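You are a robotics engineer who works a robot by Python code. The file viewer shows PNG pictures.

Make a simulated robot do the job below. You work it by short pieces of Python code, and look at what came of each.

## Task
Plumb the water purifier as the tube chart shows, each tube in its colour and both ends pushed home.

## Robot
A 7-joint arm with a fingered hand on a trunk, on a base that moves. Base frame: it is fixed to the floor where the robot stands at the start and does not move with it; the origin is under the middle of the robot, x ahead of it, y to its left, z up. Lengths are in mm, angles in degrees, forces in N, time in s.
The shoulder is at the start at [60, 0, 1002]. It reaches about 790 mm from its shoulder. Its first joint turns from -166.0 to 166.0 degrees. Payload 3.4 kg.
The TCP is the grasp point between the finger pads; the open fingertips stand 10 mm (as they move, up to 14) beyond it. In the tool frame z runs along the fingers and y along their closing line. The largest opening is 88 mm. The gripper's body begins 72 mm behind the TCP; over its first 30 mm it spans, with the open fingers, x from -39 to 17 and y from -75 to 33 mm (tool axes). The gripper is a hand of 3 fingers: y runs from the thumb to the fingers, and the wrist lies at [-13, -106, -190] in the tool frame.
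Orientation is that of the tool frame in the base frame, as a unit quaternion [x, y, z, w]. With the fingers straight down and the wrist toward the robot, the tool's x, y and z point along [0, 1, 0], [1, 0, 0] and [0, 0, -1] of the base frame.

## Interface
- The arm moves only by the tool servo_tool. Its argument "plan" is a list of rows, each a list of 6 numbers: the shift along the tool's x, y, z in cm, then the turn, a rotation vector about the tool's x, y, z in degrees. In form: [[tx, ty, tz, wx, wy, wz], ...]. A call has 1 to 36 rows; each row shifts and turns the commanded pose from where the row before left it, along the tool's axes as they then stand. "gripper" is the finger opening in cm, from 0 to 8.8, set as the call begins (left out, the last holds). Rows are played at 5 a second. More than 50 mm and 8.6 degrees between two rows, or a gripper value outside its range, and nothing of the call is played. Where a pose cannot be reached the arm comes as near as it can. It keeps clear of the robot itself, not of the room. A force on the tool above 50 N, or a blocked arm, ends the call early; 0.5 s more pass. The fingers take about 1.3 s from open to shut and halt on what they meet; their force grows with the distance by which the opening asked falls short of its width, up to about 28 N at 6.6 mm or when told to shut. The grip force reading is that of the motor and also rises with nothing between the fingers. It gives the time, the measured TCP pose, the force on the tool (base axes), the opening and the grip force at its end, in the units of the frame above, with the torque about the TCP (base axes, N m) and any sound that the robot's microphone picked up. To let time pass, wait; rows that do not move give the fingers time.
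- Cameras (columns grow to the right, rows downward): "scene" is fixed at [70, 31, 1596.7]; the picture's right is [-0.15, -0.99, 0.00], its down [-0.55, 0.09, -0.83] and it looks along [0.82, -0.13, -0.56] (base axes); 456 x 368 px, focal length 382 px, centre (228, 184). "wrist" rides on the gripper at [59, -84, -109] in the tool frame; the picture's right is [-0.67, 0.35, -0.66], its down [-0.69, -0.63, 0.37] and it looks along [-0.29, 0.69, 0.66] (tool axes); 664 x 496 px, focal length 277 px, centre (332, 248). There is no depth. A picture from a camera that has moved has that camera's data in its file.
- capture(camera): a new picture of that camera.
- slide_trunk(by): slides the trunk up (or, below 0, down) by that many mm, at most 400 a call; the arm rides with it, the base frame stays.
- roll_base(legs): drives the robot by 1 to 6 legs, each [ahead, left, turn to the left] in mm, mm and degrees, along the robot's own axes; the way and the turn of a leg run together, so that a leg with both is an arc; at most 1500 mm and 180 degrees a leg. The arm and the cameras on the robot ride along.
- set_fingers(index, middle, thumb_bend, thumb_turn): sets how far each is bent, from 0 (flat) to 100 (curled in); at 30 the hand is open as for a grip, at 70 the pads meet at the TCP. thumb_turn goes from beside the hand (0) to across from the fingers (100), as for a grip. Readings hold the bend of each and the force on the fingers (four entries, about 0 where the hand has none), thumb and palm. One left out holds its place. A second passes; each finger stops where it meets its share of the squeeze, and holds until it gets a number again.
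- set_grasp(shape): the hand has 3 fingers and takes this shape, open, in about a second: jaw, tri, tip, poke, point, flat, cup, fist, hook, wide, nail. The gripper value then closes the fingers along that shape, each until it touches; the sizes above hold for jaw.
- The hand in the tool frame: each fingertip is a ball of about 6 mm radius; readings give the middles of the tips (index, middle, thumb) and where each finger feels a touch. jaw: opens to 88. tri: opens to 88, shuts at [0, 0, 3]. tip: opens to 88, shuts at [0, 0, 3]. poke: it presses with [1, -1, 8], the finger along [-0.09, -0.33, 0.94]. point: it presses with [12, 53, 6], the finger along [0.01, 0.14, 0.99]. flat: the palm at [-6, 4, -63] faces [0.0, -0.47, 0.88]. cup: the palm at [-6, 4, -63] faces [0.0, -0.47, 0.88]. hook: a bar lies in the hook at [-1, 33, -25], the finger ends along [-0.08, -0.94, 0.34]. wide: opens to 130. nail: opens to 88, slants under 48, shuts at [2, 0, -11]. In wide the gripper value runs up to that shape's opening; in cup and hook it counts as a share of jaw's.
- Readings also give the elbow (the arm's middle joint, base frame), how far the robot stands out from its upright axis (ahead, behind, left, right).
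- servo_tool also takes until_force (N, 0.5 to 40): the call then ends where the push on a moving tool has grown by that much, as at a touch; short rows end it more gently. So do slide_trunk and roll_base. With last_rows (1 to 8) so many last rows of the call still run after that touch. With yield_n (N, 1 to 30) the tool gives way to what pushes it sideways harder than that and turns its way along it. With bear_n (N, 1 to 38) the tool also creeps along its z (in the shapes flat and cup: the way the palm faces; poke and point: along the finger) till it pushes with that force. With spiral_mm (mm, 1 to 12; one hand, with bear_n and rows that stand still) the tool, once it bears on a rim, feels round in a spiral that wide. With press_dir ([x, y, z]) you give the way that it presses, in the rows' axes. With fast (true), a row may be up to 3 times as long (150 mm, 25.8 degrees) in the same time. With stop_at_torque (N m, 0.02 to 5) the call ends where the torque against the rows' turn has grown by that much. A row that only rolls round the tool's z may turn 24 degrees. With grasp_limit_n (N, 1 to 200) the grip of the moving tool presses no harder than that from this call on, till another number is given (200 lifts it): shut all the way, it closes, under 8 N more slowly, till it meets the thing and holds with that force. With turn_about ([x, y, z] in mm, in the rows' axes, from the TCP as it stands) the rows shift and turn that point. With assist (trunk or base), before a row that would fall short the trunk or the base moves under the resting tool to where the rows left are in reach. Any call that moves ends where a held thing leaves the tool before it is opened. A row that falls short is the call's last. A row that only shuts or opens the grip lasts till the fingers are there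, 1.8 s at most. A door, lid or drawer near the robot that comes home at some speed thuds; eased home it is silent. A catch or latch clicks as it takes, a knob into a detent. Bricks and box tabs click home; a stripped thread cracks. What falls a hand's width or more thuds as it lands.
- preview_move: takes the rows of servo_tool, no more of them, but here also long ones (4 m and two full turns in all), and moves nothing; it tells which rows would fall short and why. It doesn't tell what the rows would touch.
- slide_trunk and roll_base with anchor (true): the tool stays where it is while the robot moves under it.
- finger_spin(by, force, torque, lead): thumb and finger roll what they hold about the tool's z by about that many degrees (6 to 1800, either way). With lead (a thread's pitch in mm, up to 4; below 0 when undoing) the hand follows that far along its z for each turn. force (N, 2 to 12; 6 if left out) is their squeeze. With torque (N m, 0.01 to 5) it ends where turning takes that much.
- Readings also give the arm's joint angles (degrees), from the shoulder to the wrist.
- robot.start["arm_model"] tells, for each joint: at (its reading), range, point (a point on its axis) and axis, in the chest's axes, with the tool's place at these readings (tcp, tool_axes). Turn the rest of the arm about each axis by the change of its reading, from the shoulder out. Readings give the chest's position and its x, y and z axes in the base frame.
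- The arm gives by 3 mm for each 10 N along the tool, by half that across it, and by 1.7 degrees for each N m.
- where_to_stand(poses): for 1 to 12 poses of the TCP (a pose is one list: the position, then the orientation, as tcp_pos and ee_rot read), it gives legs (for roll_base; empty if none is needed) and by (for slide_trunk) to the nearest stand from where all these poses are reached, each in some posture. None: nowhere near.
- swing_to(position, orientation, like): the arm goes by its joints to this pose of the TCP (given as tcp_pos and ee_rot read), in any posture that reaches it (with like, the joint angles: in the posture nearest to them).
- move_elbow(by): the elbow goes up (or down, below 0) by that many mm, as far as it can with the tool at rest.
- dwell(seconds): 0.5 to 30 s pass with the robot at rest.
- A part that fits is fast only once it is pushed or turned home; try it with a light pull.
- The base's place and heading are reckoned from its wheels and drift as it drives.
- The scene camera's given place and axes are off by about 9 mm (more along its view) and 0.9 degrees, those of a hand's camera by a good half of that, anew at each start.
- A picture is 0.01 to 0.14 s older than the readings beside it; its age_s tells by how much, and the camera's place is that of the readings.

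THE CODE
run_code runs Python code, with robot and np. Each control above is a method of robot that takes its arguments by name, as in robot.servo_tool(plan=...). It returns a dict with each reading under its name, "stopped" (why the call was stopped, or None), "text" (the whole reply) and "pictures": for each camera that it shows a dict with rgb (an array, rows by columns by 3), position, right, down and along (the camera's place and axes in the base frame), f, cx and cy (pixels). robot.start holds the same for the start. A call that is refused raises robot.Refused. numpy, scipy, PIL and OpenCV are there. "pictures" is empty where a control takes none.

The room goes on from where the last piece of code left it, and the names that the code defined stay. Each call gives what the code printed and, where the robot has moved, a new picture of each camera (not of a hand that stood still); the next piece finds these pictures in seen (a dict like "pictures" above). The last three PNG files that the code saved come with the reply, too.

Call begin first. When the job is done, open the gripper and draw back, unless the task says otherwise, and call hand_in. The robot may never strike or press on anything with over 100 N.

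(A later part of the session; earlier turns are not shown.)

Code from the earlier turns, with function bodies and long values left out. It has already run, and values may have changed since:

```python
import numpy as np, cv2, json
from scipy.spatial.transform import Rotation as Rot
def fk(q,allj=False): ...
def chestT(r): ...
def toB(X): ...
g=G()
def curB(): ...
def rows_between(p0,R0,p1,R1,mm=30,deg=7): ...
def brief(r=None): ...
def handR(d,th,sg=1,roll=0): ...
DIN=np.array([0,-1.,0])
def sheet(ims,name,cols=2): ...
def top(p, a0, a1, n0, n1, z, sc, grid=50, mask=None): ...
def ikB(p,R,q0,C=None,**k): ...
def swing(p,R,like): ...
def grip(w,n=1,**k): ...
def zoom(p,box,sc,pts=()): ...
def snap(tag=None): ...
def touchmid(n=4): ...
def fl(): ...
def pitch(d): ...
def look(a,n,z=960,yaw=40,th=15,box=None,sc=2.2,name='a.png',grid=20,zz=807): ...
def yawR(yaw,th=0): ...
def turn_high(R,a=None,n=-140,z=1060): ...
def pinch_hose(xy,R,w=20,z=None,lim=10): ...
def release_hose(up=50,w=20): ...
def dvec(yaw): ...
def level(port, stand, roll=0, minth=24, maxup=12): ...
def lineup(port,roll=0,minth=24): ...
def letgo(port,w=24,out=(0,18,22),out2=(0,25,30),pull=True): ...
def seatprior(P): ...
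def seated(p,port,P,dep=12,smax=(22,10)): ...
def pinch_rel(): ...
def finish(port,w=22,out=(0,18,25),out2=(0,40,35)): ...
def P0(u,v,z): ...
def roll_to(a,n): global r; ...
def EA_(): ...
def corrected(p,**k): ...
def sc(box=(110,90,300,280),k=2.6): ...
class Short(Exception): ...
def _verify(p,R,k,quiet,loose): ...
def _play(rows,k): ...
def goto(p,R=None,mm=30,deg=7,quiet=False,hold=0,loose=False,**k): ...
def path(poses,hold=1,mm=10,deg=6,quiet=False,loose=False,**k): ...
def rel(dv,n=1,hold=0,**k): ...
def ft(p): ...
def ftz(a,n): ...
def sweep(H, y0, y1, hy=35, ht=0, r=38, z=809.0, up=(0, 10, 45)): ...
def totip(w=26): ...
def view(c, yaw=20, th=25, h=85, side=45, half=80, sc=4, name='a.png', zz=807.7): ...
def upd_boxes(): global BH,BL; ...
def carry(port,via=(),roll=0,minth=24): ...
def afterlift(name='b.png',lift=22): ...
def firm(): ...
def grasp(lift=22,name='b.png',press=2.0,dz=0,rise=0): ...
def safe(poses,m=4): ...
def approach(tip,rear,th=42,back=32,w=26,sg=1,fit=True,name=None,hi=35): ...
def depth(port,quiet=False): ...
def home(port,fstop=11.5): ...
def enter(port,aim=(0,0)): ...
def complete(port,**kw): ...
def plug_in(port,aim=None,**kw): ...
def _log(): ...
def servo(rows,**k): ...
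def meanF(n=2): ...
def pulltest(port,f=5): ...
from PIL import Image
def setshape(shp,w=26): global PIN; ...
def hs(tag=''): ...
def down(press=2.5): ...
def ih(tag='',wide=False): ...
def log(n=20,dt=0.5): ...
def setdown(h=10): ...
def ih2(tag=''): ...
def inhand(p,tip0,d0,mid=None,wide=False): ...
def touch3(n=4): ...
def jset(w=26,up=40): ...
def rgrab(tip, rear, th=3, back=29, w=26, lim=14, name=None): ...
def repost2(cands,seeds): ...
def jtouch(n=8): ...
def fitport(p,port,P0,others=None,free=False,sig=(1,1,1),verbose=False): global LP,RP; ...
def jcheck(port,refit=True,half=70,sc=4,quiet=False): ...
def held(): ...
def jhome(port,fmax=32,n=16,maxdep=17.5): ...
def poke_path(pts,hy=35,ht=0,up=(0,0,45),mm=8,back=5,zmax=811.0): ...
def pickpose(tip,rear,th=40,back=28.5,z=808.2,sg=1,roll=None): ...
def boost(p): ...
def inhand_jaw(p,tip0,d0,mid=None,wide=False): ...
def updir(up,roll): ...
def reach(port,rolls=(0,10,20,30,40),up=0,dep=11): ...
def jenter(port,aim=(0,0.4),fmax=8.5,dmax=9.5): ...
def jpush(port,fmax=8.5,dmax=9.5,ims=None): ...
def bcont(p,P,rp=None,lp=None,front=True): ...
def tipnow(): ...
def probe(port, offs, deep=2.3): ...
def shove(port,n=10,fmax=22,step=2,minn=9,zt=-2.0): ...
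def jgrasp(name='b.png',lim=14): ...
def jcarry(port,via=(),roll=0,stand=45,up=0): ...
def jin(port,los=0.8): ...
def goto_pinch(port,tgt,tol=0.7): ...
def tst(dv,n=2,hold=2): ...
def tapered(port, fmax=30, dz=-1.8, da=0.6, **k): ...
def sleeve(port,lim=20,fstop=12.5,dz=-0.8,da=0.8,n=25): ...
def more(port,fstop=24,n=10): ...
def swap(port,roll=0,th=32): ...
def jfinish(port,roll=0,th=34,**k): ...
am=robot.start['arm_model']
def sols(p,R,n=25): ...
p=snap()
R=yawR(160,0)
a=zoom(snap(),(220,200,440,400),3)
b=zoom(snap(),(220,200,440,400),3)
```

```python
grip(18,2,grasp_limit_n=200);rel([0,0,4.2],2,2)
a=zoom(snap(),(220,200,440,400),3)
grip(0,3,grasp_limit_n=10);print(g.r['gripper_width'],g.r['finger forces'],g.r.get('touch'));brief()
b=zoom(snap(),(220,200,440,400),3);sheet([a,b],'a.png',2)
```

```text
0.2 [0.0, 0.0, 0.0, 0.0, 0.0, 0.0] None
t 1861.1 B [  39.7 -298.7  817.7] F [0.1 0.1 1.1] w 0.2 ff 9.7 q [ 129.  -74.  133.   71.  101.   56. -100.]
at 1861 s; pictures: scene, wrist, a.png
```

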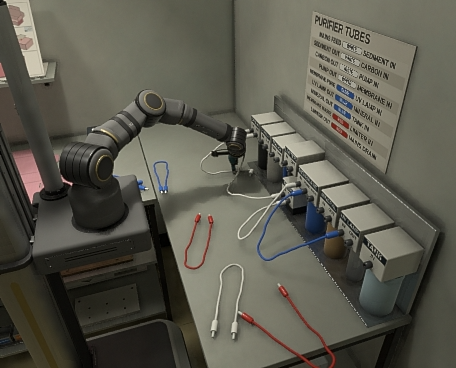

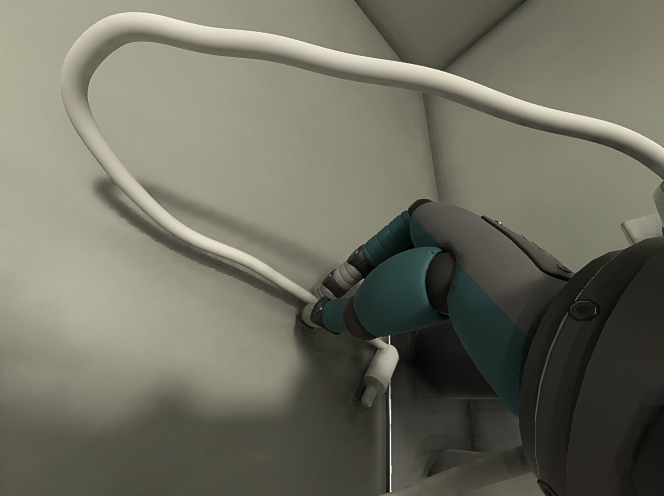

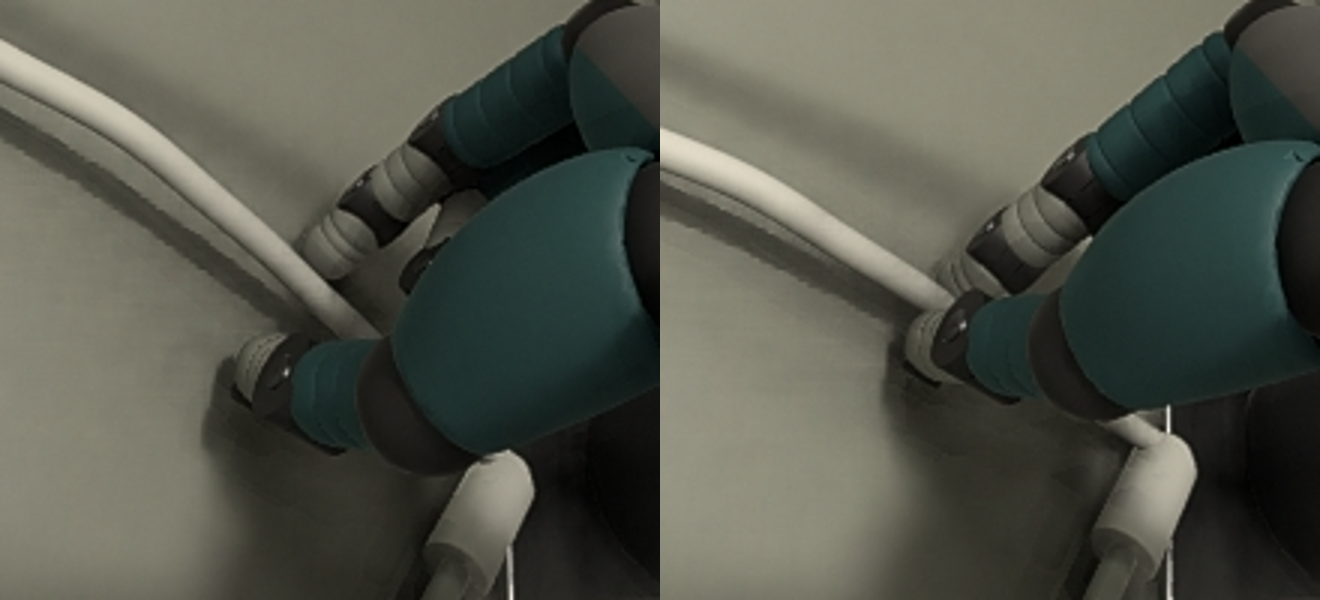

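```python
path(safe([((38,-245,824),yawR(150,0)),((35,-190,826),yawR(120,0))]),mm=8,deg=4,hold=1)
a=sc((170,110,310,250),4);c=snap()['rgb']
path(safe([((15,-150,828),yawR(85,0)),((-30,-130,826),yawR(50,0)),((-58,-122,822),yawR(32,0))]),mm=8,deg=4,hold=2)
b=sc((150,110,290,250),4);sheet([a,b],'b.png',2)
p=snap();Image.fromarray(top(p,-200,160,-360,0,806,2.6,20)).save('a.png')
```

```text
t 1864.6 B [  35.4 -189.4  825.3] F [-1.1 -0.4  0.6] w 0.2 ff 10.2 q [ 97. -59. 129. 112. 126.  27. -87.] 
t 1870.0 B [ -59.4 -122.8  823.6] F [-0.2 -0.1 -0.3] w 0.2 ff 9.8 q [101. -49. 148. 112. 162. -40. -54.]
at 1870 s; pictures: scene, wrist, b.png, a.png
```

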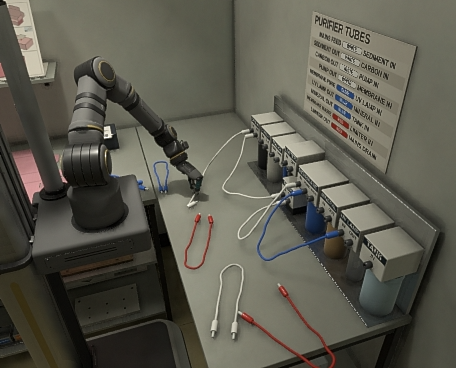

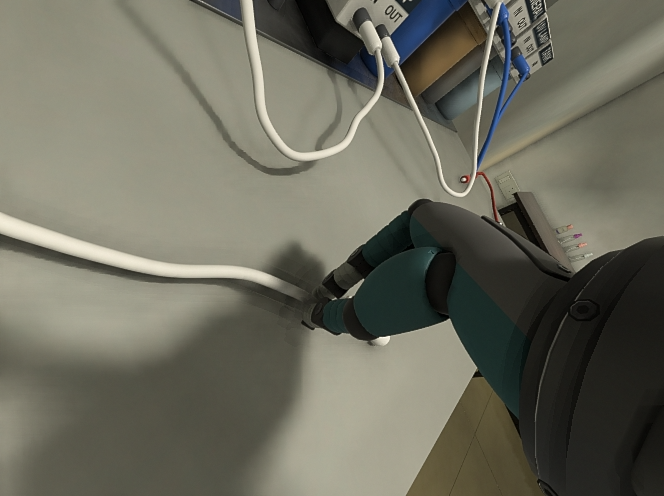

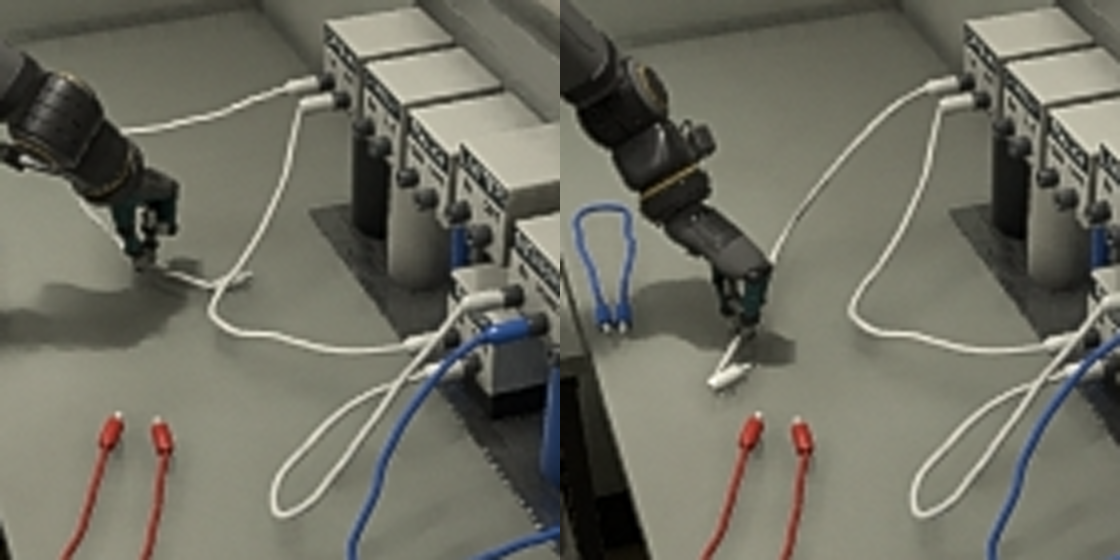

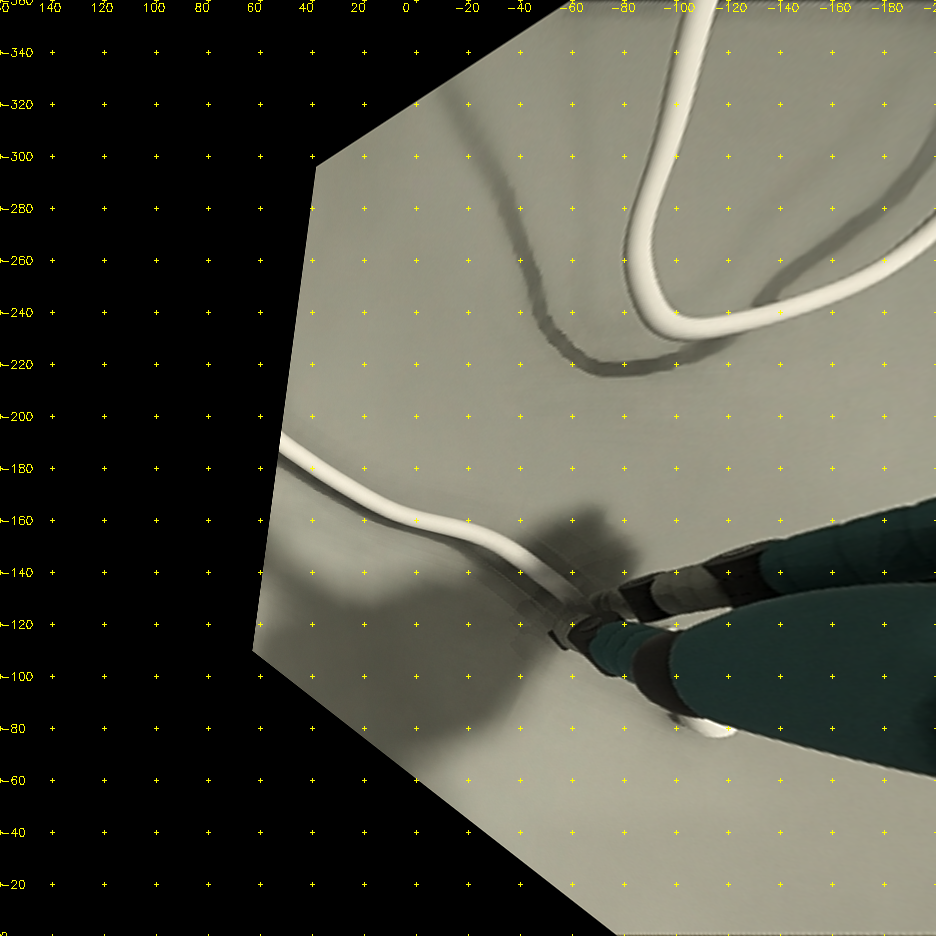

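```python
def pv(poses,mm=40,deg=12):
    p0,R0=curB();rows=[]
    for p1,R1 in poses:
        rows+=rows_between(p0,R0,np.array(p1,float),R1,mm,deg);p0,R0=np.array(p1,float),R1
    r=robot.preview_move(plan=rows[:36]);print(r['text'][:700])
pv([((-120,-85,824),yawR(40,0))])
pv([((-120,-85,824),yawR(55,0))])
pv([((-120,-85,824),yawR(40,-10))])
```

```text
every row is in reach
fingertips at the last pose, as now bent (base frame): [[1113.0, 13.0, 819.0], [1111.0, 23.0, 872.0], [1121.0, 24.0, 819.0]]
every row is in reach
fingertips at the last pose, as now bent (base frame): [[1114.0, 12.0, 819.0], [1110.0, 21.0, 872.0], [1119.0, 25.0, 819.0]]
every row is in reach
fingertips at the last pose, as now bent (base frame): [[1112.0, 13.0, 819.0], [1118.0, 17.0, 872.0], [1121.0, 25.0, 819.0]]
at 1870 s; pictures: scene, wrist
```

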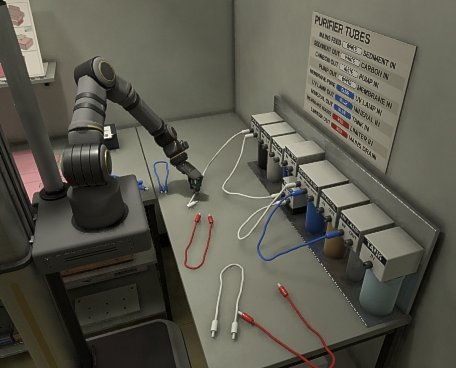

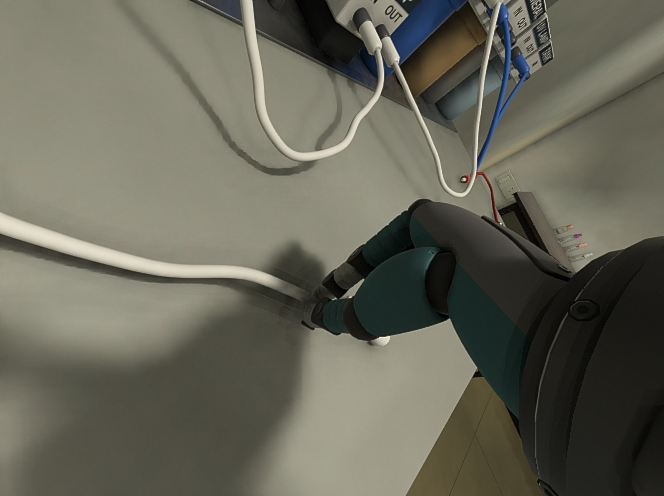

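```python
path(safe([((-90,-105,885),yawR(28,0)),((-138,-62,885),yawR(22,0)),((-138,-62,856),yawR(22,0))]),mm=8,deg=4,hold=3)
a=sc((140,130,280,270),4)
path(safe([((-124,-80,832),yawR(22,0)),((-112,-96,820),yawR(22,0))]),mm=6,deg=4,hold=2)
b=sc((140,130,280,270),4);sheet([a,b],'b.png',2)
p=snap();Image.fromarray(top(p,-260,100,-330,30,806,2.6,20)).save('a.png')
```

```text
t 1875.0 B [-134.1  -64.5  856.4] F [  6.8 -10.2   3.6] w 0.2 ff 9.8 q [ 95. -34. 141. 132. 162. -39. -47.] 
t 1877.7 B [-114.9  -92.1  820.7] F [ 0.7 -0.7  0. ] w 0.2 ff 10.1 q [101. -46. 146. 122. 165. -37. -49.]
at 1878 s; pictures: scene, wrist, b.png, a.png
```

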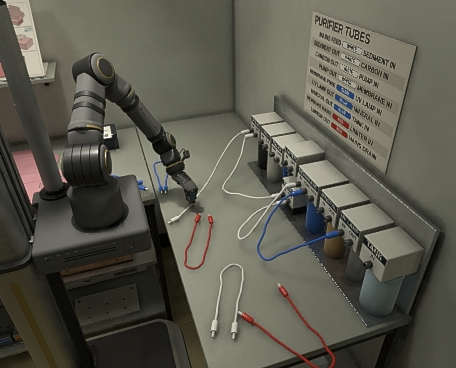

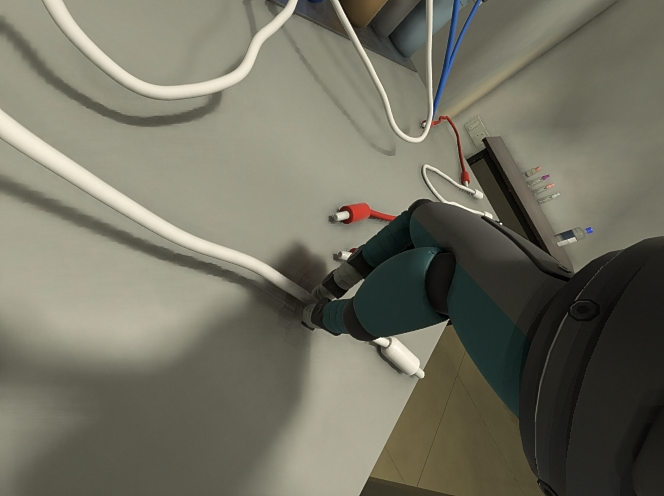

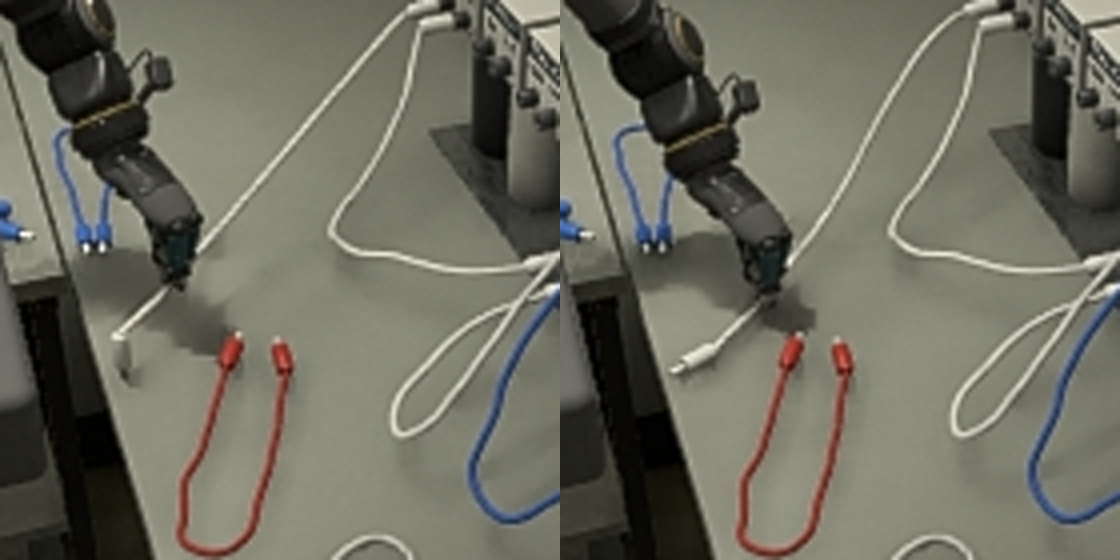

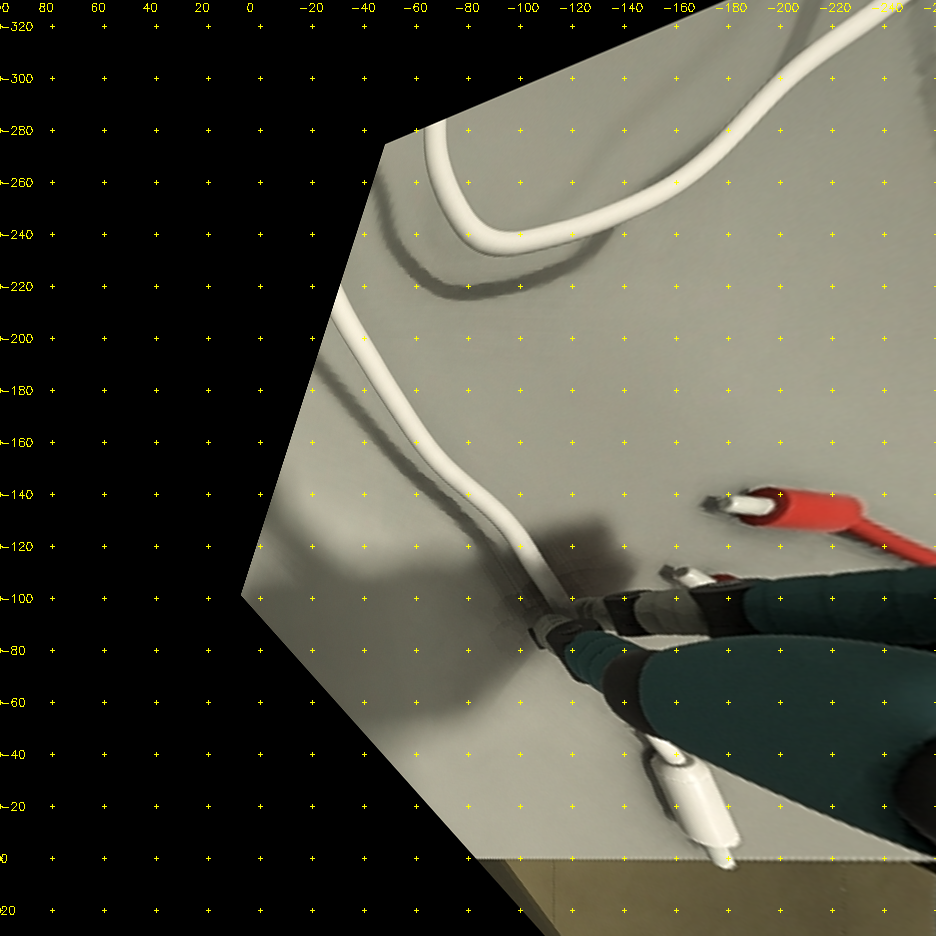

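```python
goto([-101,-110,812],yawR(24,0),mm=5,hold=2)
grip(8,2,grasp_limit_n=200);grip(20,2)
rel([0,0,60],3,2)
p=snap();Image.fromarray(top(p,-260,100,-330,30,806,2.6,20)).save('a.png')
Image.fromarray(sc((140,110,290,260),5)).save('b.png')
```

```text
t 1877.9 B [-114.8  -92.1  820.7] F [ 0.4  0.  -0.8] w 0.2 ff 9.7 q [101. -46. 146. 122. 165. -37. -49.] 
Traceback (most recent call last):
  File "code211", line 1, in <module>
    goto([-101,-110,812],yawR(24,0),mm=5,hold=2)
    ~~~~^^^^^^^^^^^^^^^^^^^^^^^^^^^^^^^^^^^^^^^^
  File "code78", line 14, in goto
    _play(rows_between(p0,R0,p,R,mm,deg)+[[0]*6]*hold,k);_verify(p,R,k,quiet,loose);return g.r
                                                         ~~~~~~~^^^^^^^^^^^^^^^^^^^
  File "code78", line 7, in _verify
    raise Short('fell short by %s, %.1f deg: %s'%(p1-p,er,g.r['text'][-250:]))
Short: fell short by [-13.8  17.9   8.7], 1.6 deg: travel left (down, up): [-583.0, 7.0]
robot x, y, heading: [922.7, 316.9, -80.2]
stands out: [369.0, 272.0, 292.0, 266.0]
chest position: [925.9, 317.6, 1109.2]
chest axes: [[0.1683, -0.9857, 0.0005], [0.9857, 0.1683, -0.0012], [0.0011, 0.0007, 1.0]]
at 1878 s; pictures: scene, wrist
```

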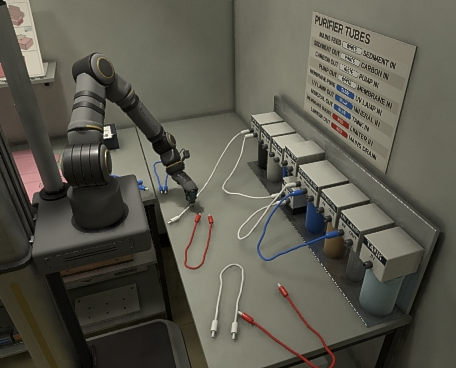

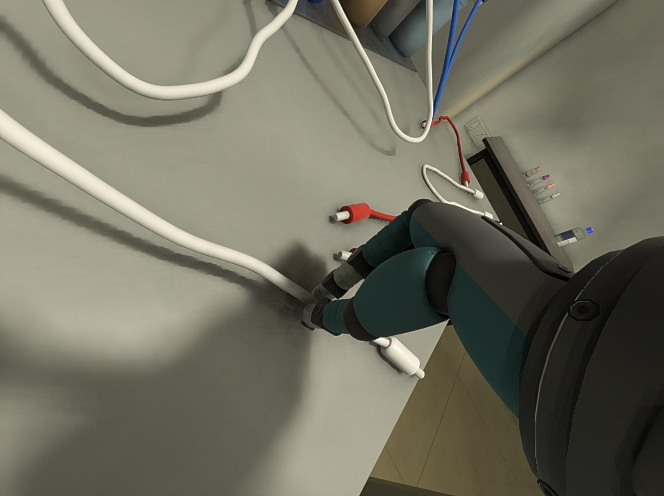

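```python
print(g.r['text'][:300])
pv([((-101,-110,812),yawR(24,0))],mm=8)
g.r=robot.move_elbow(by=-40);brief()
```

```text
time: 1877.9
tcp_pos: [1120.7, 9.0, 820.7]
ee_rot: [0.876, -0.482, -0.002, 0.004]
force: [0.4, 0.1, -0.8]
wrist_torque: [0.02, -0.03, 0.01]
gripper_width: 0.2
finger_force: 9.7
shape: tip
bend: [66.0, 100.0, 70.0, 100.0]
finger forces: [0.1, 0.0, 0.1, 0.0, 0.1, 0.1]
fingertips: [[0.6, 4.9, 4.0], [-6
would fall short: row 3 (row 3: joint 3, 5 at its end (1 is at the shoulder); short by 7.0 mm and 1.0 degrees; another posture of the arm reaches the last pose; with assist the robot looks for a place from which the rows are in reach)
fingertips at the last pose, as now bent (base frame): [[1133.0, -10.0, 807.0], [1134.0, 1.0, 860.0], [1144.0, -1.0, 807.0]]
t 1878.4 B [-114.8  -92.1  820.7] F [0.6 0.2 0.1] w 0.2 ff 10.5 q [101. -46. 146. 122. 165. -37. -49.]
at 1878 s; pictures: scene, wrist
```

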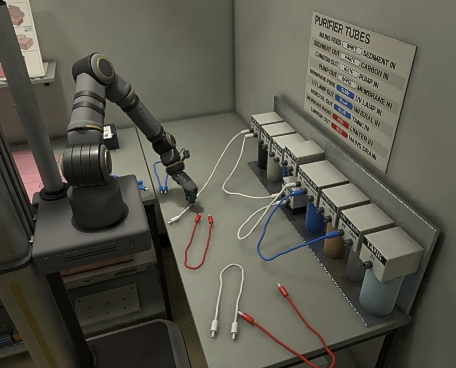

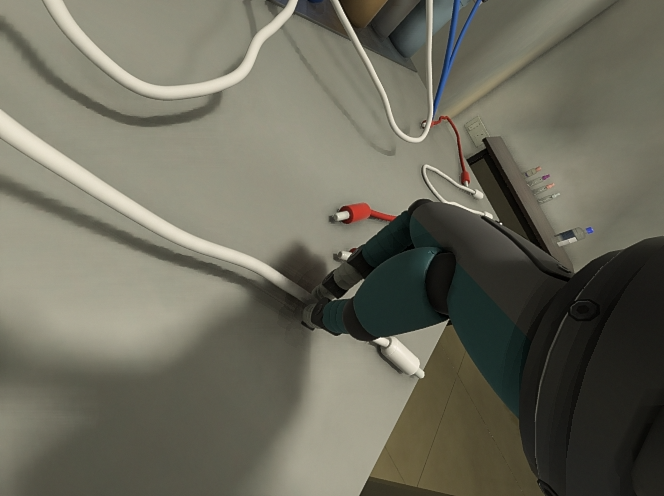

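```python
for yw,tl in [(24,10),(24,-10),(40,0),(40,10),(35,15)]:
    print(yw,tl,end=' ');pv([((-101,-110,813),yawR(yw,tl))],mm=8,deg=5)
```

```text
24 10 every row is in reach
fingertips at the last pose, as now bent (base frame): [[1133.0, -10.0, 808.0], [1129.0, 8.0, 859.0], [1144.0, -2.0, 808.0]]
24 -10 would fall short: row 1, 2, 3 (row 1: joint 3, 5 at its end (1 is at the shoulder); short by 8.0 mm and 3.0 degrees; another posture of the arm reaches the last pose; with assist the robot looks for a place from which the rows are in reach)
fingertips at the last pose, as now bent (base frame): [[1132.0, -9.0, 808.0], [1139.0, -6.0, 862.0], [1143.0, -1.0, 808.0]]
40 0 every row is in reach
fingertips at the last pose, as now bent (base frame): [[1134.0, -10.0, 808.0], [1132.0, 0.0, 861.0], [1142.0, 1.0, 808.0]]
40 10 every row is in reach
fingertips at the last pose, as now bent (base frame): [[1134.0, -11.0, 808.0], [1126.0, 5.0, 859.0], [1143.0, 0.0, 808.0]]
35 15 every row is in reach
fingertips at the last pose, as now bent (base frame): [[1134.0, -11.0, 809.0], [1124.0, 9.0, 858.0], [1143.0, 0.0, 808.0]]
at 1878 s; pictures: scene, wrist
```

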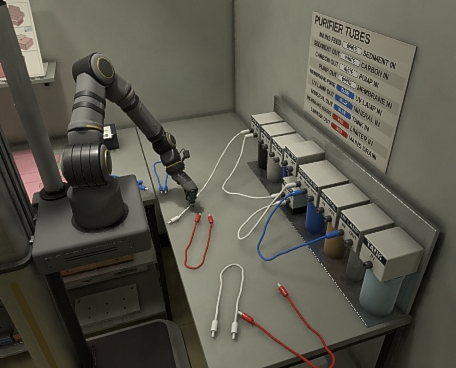

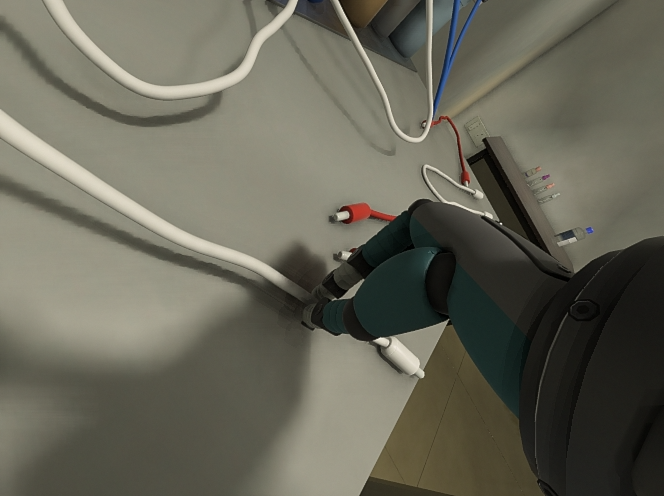

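```python
goto([-101,-110,814],yawR(30,12),mm=8,deg=4,hold=2)
grip(8,2,grasp_limit_n=200);grip(20,2)
goto([-101,-110,880],yawR(32,20),hold=2)
p=snap();Image.fromarray(top(p,-260,100,-330,30,806,2.6,20)).save('a.png')
Image.fromarray(sc((140,110,290,260),5)).save('b.png')
```

```text
t 1879.8 B [-102.5 -110.4  813.4] F [-0.8 -0.1  0. ] w 0.2 ff 10.1 q [ 92. -49. 140. 128. 155. -21. -34.] 
t 1884.3 B [-100.3 -110.4  878.9] F [-0.4  0.3  0.7] w 19.6 ff 0.1 q [ 77. -37. 127. 138. 144. -21. -25.]
at 1884 s; pictures: scene, wrist, a.png, b.png
```

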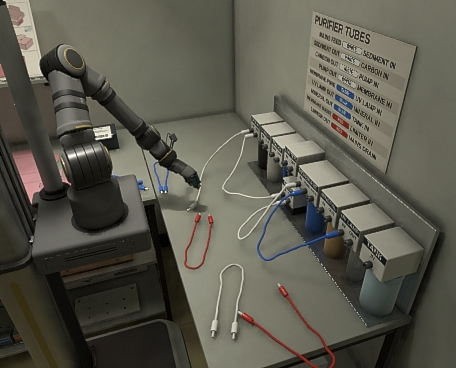

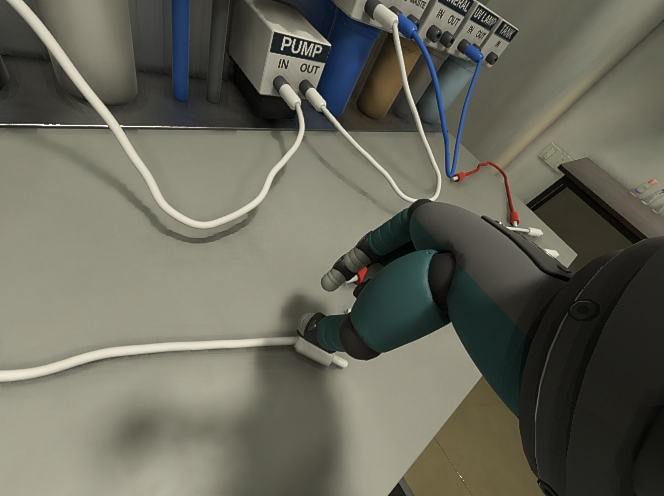

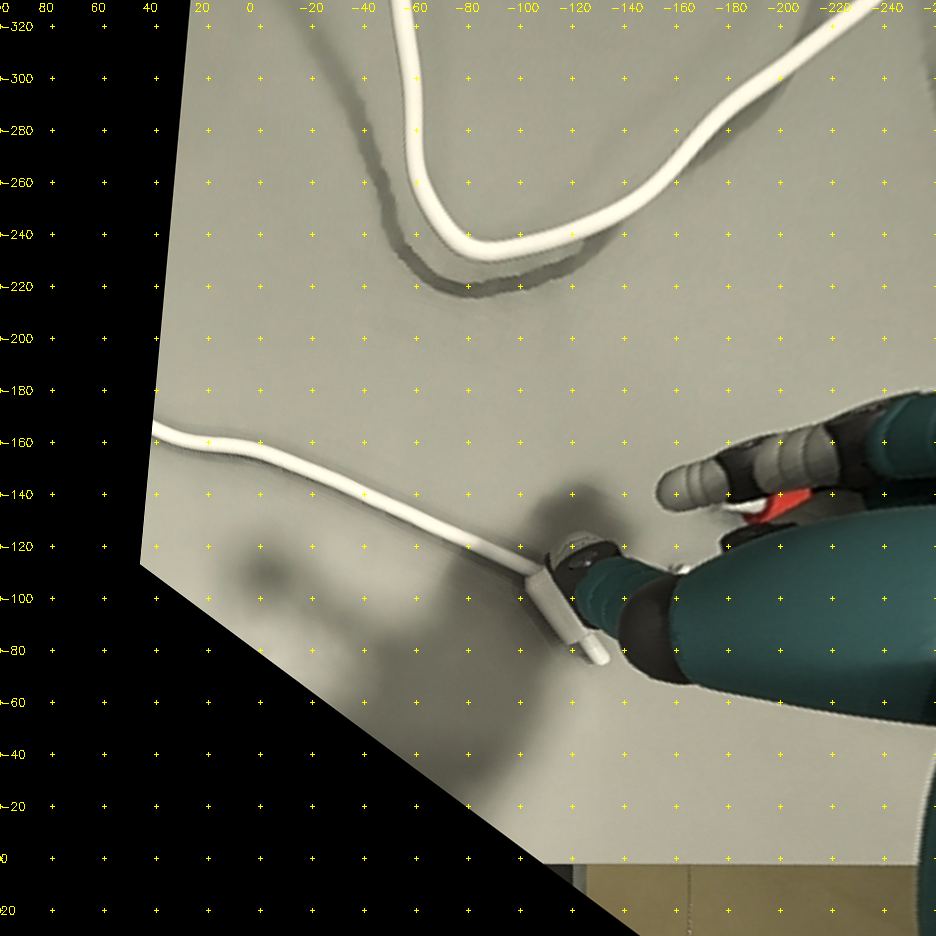

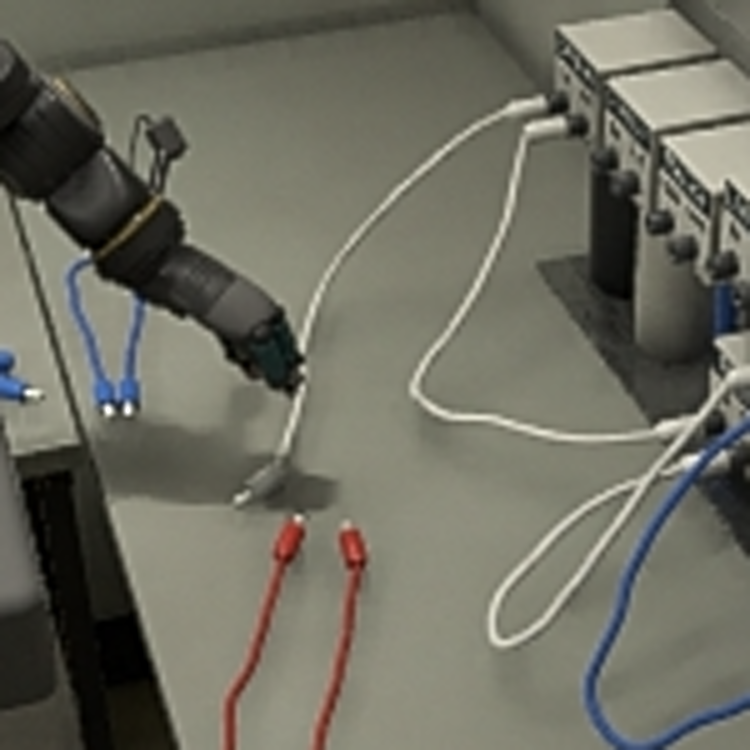

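```python
RNG=np.array(am['range'])
def trace(poses,q0,step=25,deg=10):
    q=np.array(q0,float);p0,R0=poses[0];q,e,_=ikB(np.array(p0,float),R0,q);Q=[q];E=[e]
    for p1,R1 in poses[1:]:
        rv=Rot.from_matrix(R0.T@R1).as_rotvec();n=int(max(np.linalg.norm(np.array(p1)-p0)/step,np.degrees(np.linalg.norm(rv))/deg))+1
        for t in np.arange(1,n+1)/n:
            q,e,_=ikB(np.array(p0)+(np.array(p1)-p0)*t,R0@Rot.from_rotvec(rv*t).as_matrix(),q);Q.append(q);E.append(e)
        p0,R0=np.array(p1,float),R1
    Q=np.array(Q);m=np.minimum(Q-RNG[:,0],RNG[:,1]-Q).min(0)
    return Q,max(E),m,np.abs(np.diff(Q,axis=0)).max()
poses=[(np.array([-116,-96,810.]),yawR(-142,11)),((-110,-120,880),yawR(-140,11)),((-90,-180,930),yawR(-70,11)),((-71,-290,960),handR(DIN,11,1,10)),((-71,-352,960),handR(DIN,11,1,10))]
seen_=[]
for q,pts in sols(poses[0][0],poses[0][1],40):
    if any(np.abs(q-s).max()<15 for s in seen_): continue
    seen_.append(q);Q,e,m,j=trace(poses,q);print(q,'->',Q[-1].round(0),'err',round(e,1),'margin',m.round(0),'jump',round(j))
```

```text
[  20.   59.   38.  103.   -6.   53. -110.] -> [  -2.   70.   64.   52.  -83.   97. -171.] err 165.6 margin [146.  47.  75.  44.  80.   6.   1.] jump 13
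[ -42.   56.  -34.  103. -120.  -74.   27.] -> [ -53.   82.  -86.   45. -127.  -87.  -78.] err 0.0 margin [93. 36. 61. 43. 23.  9. 89.] jump 11
[ 127.  -65.  132.  103.   72.   84. -158.] -> [ 141.  -39.  146.   79.  -25.   63. -171.] err 433.8 margin [23. 19.  1. 44. 92. 15.  1.] jump 9
[   9.   53.   25.  103.   10.   54. -121.] -> [  -2.   70.   64.   52.  -83.   97. -171.] err 165.6 margin [146.  47.  75.  44.  80.   6.   1.] jump 13
[ 124.  -68.  129.  103. -105.  -88.   21.] -> [ 128.  -80.   99.   45. -132.  -85.  -77.] err 0.0 margin [36.  4. 18. 43. 23.  7. 91.] jump 11
[-146.  -73. -123.  103.  -33.   59.  -91.] -> [-163.  -73. -106.   62.  -93.  103. -171.] err 312.6 margin [ 1.  6. 24. 44. 71.  1.  1.] jump 9
[ 40.  83.  65. 103. 134. -65.  98.] -> [-11.  66.  43.  45. 115. -91. -42.] err 0.0 margin [124.  35.  72.  43.  23.   8.  72.] jump 11
at 1884 s; pictures: none, as the robot has not moved
```

```python
goto([-90,-150,1080],yawR(35,25),quiet=True);brief()
setshape('jaw',26)
def plan_swing(p,R,seed):
    q,e,pts=ikB(np.array(p,float),R,seed);q0=np.array(g.r['joint angles']);C=chestT(g.r)
    P=np.array([toB((C@fk(q0+(q-q0)*t))[:3,3]) for t in np.linspace(0,1,21)])
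    print(q.round(0),round(e,1),'min',P.min(0),'max',P.max(0));return q,e,P
for seed in ([-42,56,-34,103,-120,-74,27],[124,-68,129,103,-105,-88,21],[40,83,65,103,134,-65,98]):
    plan_swing((-110,-110,1050),yawR(-135,11),seed)
```

```text
t 1886.4 B [ -89.9 -149.5 1082.1] F [-0.2  0.4  0.1] w 19.7 ff 0.1 q [ 18. -18.  57. 128. 146. -47. -56.] 
[ -52.   27.  -47.   96. -140. -100.   46.] 0.0 min [-168.1 -307.3 1050. ] max [  69.3 -110.  1392.5]
[ 115.  -38.  112.   96. -130. -108.   38.] 0.0 min [-160.9 -245.6 1050. ] max [ 124.1 -110.  1441.9]
[ 41.  69.  95.  96. 150. -94. 107.] 0.0 min [-110.  -150.  1017.6] max [ -68.4 -110.  1081.8]
at 1889 s; pictures: scene, wrist
```

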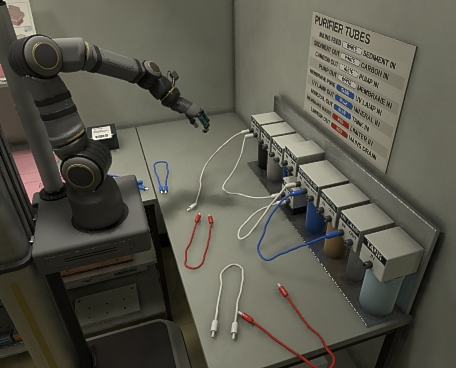

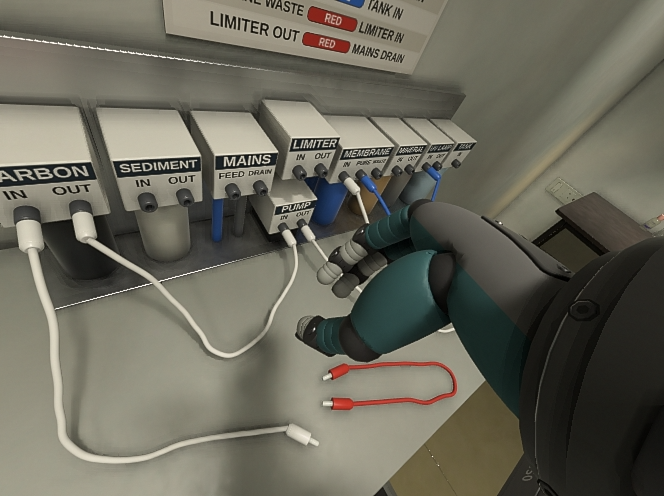

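```python
q,e,P=plan_swing((-110,-110,1050),yawR(-135,11),[40,83,65,103,134,-65,98])
swing(np.array([-110,-110,1050.]),yawR(-135,11),q)
view((-118,-94),yaw=-140,th=12,h=80,side=35,half=80);brief()
```

```text
[ 41.  69.  95.  96. 150. -94. 107.] 0.0 min [-110.  -150.  1017.6] max [ -68.4 -110.  1081.8]
t 1892.5 B [-111.  -111.1 1051. ] F [-0.   0.3 -0.7] w 24.7 ff 0.1 q [ 41.  66.  93.  96. 152. -93. 105.] 
t 1894.3 B [-80.3 -83.2 887.6] F [-0.4 -0.1  0.2] w 24.7 ff 0.1 q [ 38.  78.  76. 107. 138. -70. 107.]
at 1894 s; pictures: scene, wrist, a.png
```

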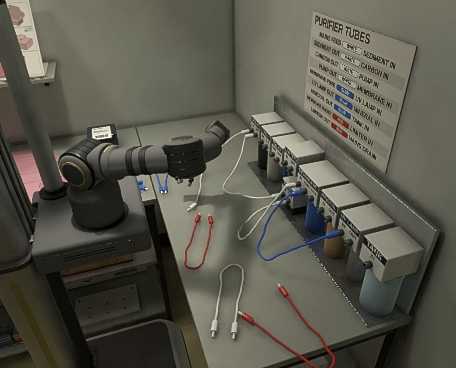

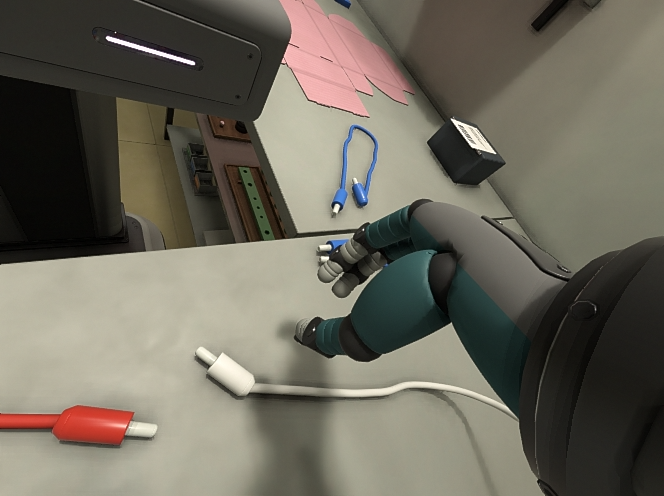

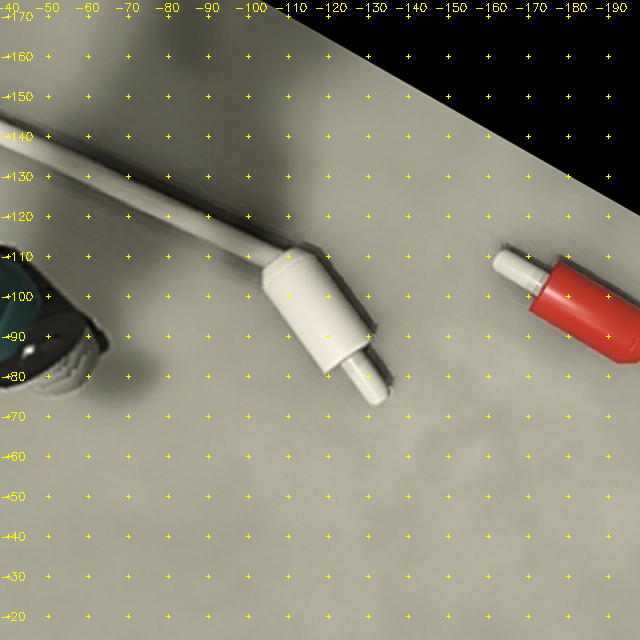

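```python
im=approach((-133.5,-73.5),(-108,-109),th=11,back=27,name='c.png')
i2=jgrasp()
if i2:
    path(safe([((-105,-115,860),yawR(-140,11)),((-85,-170,920),yawR(-75,11)),((-75,-235,955),yawR(-10,11))]),mm=12,deg=6,hold=1)
    print(held(),g.r['touch'])
```

```text
clear (34.1, 5, 'table') (69.1, 5, 'table')
t 1896.5 B [-116.   -95.1  822.8] F [ 0.4 -0.5  0.3] w 24.7 ff 0.0 q [ 43.  86.  68. 103. 136. -67.  98.] 
fit [-134.9  -72.9  807.7] [-33.1  46.7  -0. ] 8.7
[ 1.1 -1.2  0.8] [812.  808.2 807.4]
down t 1898.9 w 25.4 ff 0.0 [0.1, 0.0, 0.0, 0.1, 1.3] touch [None, None, [-4.6, -21.4, 10.6]] tips [5.5, 19.0, 2.6] [0.2, -20.3, 3.5] stopped in row 6: the force on the tool changed by as much as was asked; the commanded pose now lies on the row's line, as far along as the tool got
shut t 1900.7 w 10.1 ff 14.2 [8.9, 4.2, 0.0, 0.1, 13.3] touch [[4.6, 7.0, 3.9], [-8.7, 6.6, 2.9], [0.0, -6.6, 3.4]] tips [4.2, 11.0, 2.8] [-0.1, -10.2, 2.2] 
on table: tip [26.4 -0.5  9.6] pitch 11.3 yaw 0.9 c 8.1
touch [ 3.9  7.   4.1 -8.9  6.8  2.9  0.2 -7.4  2.6] yaw 0.8 mid [-0.3 -0.2  3.1] axis there [-0.5 -0.9  4.2]
inhand [25.8 -1.3 11. ] 14.3 c 6.4 w 9.8 ff 14.6
t 1909.2 B [ -74.9 -234.8  956.4] F [-0.  -0.6 -0.2] w 8.7 ff 14.2 q [  -6.   56.   51.   78.  116. -100.  -13.] 
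True [[4.7, 6.2, 4.3], [-10.0, 6.9, 3.5], [-2.1, -7.5, 3.6]]
at 1909 s; pictures: scene, wrist, c.png, b.png
```

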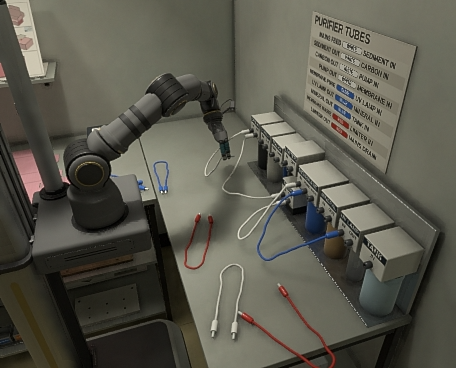

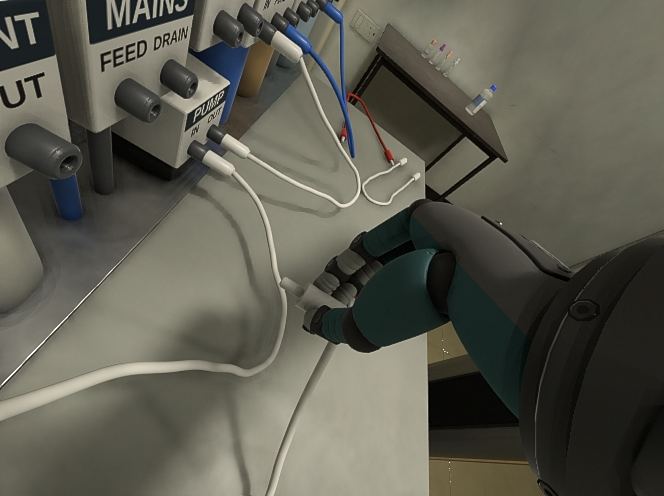

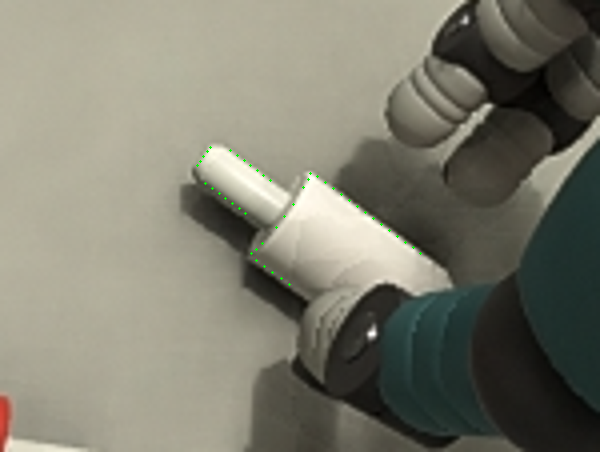

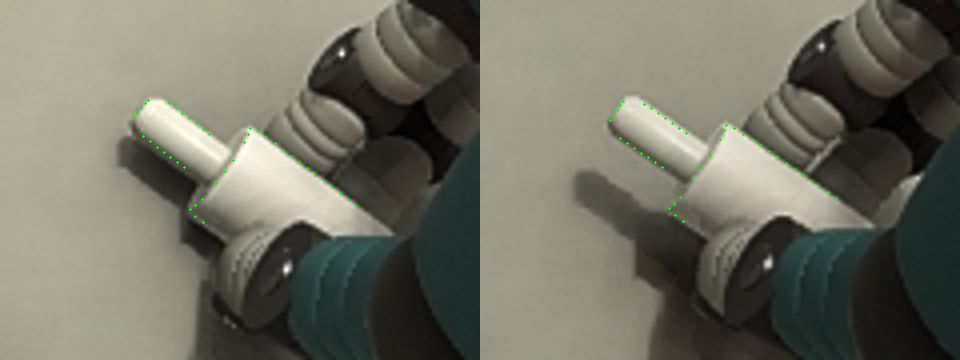

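```python
if jcarry('So',roll=12,up=0):
    ok=jin('So');print(ok)
```

```text
t 1911.3 B [ -73.1 -297.2  962.3] F [-0.1  0.7 -1. ] w 9.2 ff 14.2 q [  2.  55.  53.  77. 111. -85. -24.] 
touch [ 3.9  6.8  4.  -9.9  7.2  3.1 -0.9 -7.9  2.8] yaw -1.3 mid [-1.  -0.5  3.2] was [-0.3 -0.2  3.1] 0.8
located [ -72.2 -367.3  959.3]
off [ 2.4 43.9 -2. ] dir [ 1.1 -2.7] | hand [24.6 -2.2 12.3] 17.6 c 8.8 | P [ -71.9 -367.9  959.3] 26.6 | F [-0.2  0.1 -0.1] ff 14.2 w 9.2 
off [-0.7 15.8 -0.5] dir [ 0. -1.] | hand [24.6 -2.  12.8] 18.5 c 7.5 | P [ -72.5 -367.8  959.1] 16.0 | F [-0.4 -0.3 -0.2] ff 14.4 w 9.2 
off [0.7 6.9 0.7] dir [-0.2 -1.7] | hand [24.6 -1.8 13.1] 19.1 c 8.1 | P [ -71.8 -367.   959. ] 20.0 | F [ 0.3 -0.4 -0.2] ff 13.8 w 9.2 
off [-0.   2.3  0.6] dir [-0.4 -2. ] | hand [24.7 -1.7 13.3] 19.3 c 7.9 | P [ -71.8 -367.   959. ] 23.2 | F [-0.3  0.2 -1. ] ff 14.2 w 9.2 
off [0.5 4.4 0.1] dir [-0.5 -2.2] | hand [24.6 -1.7 13.4] 19.5 c 8.0 | P [ -72.4 -368.   959.9] 21.8 | F [-0.2  1.2  0.3] ff 13.9 w 9.1 
off [ 0.5 -0.5  0.4] dir [-0.5 -2.2] | hand [24.6 -1.7 13.3] 19.5 c 0 | P [ -72.6 -366.8  959.2] 18.4 | F [0.  0.  0.5] ff 14.8 w 8.7 
off [ 0.3 -1.5  0.7] dir [-0.5 -2.2] | hand [24.6 -1.7 13.3] 19.5 c 0 | P [ -72.3 -366.9  959.8] 14.5 | F [ 0.1  0.7 -0.8] ff 14.0 w 8.7 
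off [ 0.7 -2.1  0.3] dir [-0.5 -2.2] | hand [24.6 -1.7 13.3] 19.5 c 0 | P [ -71.3 -367.1  960.1] 12.2 | F [0.2 1.3 0. ] ff 13.8 w 8.7 
off [ 0.4 -3.2  0.9] dir [-0.5 -2.3] | hand [24.6 -1.7 13.3] 19.5 c 0 | P [ -72.4 -366.6  958.6] 15.2 | F [-0.2  2.7 -0.8] ff 14.0 w 8.7 
off [ 0.3 -4.2  0.7] dir [-0.6 -2.2] | hand [24.6 -1.7 13.3] 19.5 c 0 | P [ -73.  -367.8  959.6] 16.8 | F [-0.2  3.6 -0.5] ff 13.9 w 8.7 
off [ 0.2 -4.7  0.5] dir [-0.6 -2.2] | hand [24.6 -1.7 13.3] 19.5 c 0 | P [ -73.1 -367.7  959.5] 15.4 | F [-0.5  4.2 -0.6] ff 14.0 w 8.7 
off [ 0.4 -6.8  0.3] dir [-0.6 -2.2] | hand [24.6 -1.7 13.3] 19.5 c 0 | P [ -72.  -367.9  959.1] 15.4 | F [-1.1  2.7 -0.7] ff 13.9 w 8.7 
off [ 0.4 -7.2  0.7] dir [-0.6 -2.2] | hand [24.6 -1.7 13.3] 19.5 c 0 | P [ -72.1 -367.9  959. ] 16.0 | F [-0.6  4.  -0.2] ff 13.8 w 8.7 
off [-0.1 -7.9  0.7] dir [-0.6 -2.2] | hand [24.6 -1.7 13.3] 19.5 c 0 | P [ -72.4 -367.3  959.5] 17.9 | F [-1.2  6.4 -0.1] ff 13.4 w 8.9 
off [ 0.4 -9.1  1.3] dir [-0.6 -2.4] | hand [24.6 -1.7 13.3] 19.5 c 0 | P [ -71.6 -366.8  957.7] 16.0 | F [-1.2  8.4  0.2] ff 14.3 w 9.6 
off [-0.  -9.5  1.3] dir [-0.5 -2.3] | hand [24.6 -1.7 13.3] 19.5 c 0 | P [ -71.4 -366.8  957.8] 14.4 | F [-1.   9.3 -0.4] ff 14.6 w 9.5 
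True
at 1927 s; pictures: scene, wrist, b.png, a.png
```

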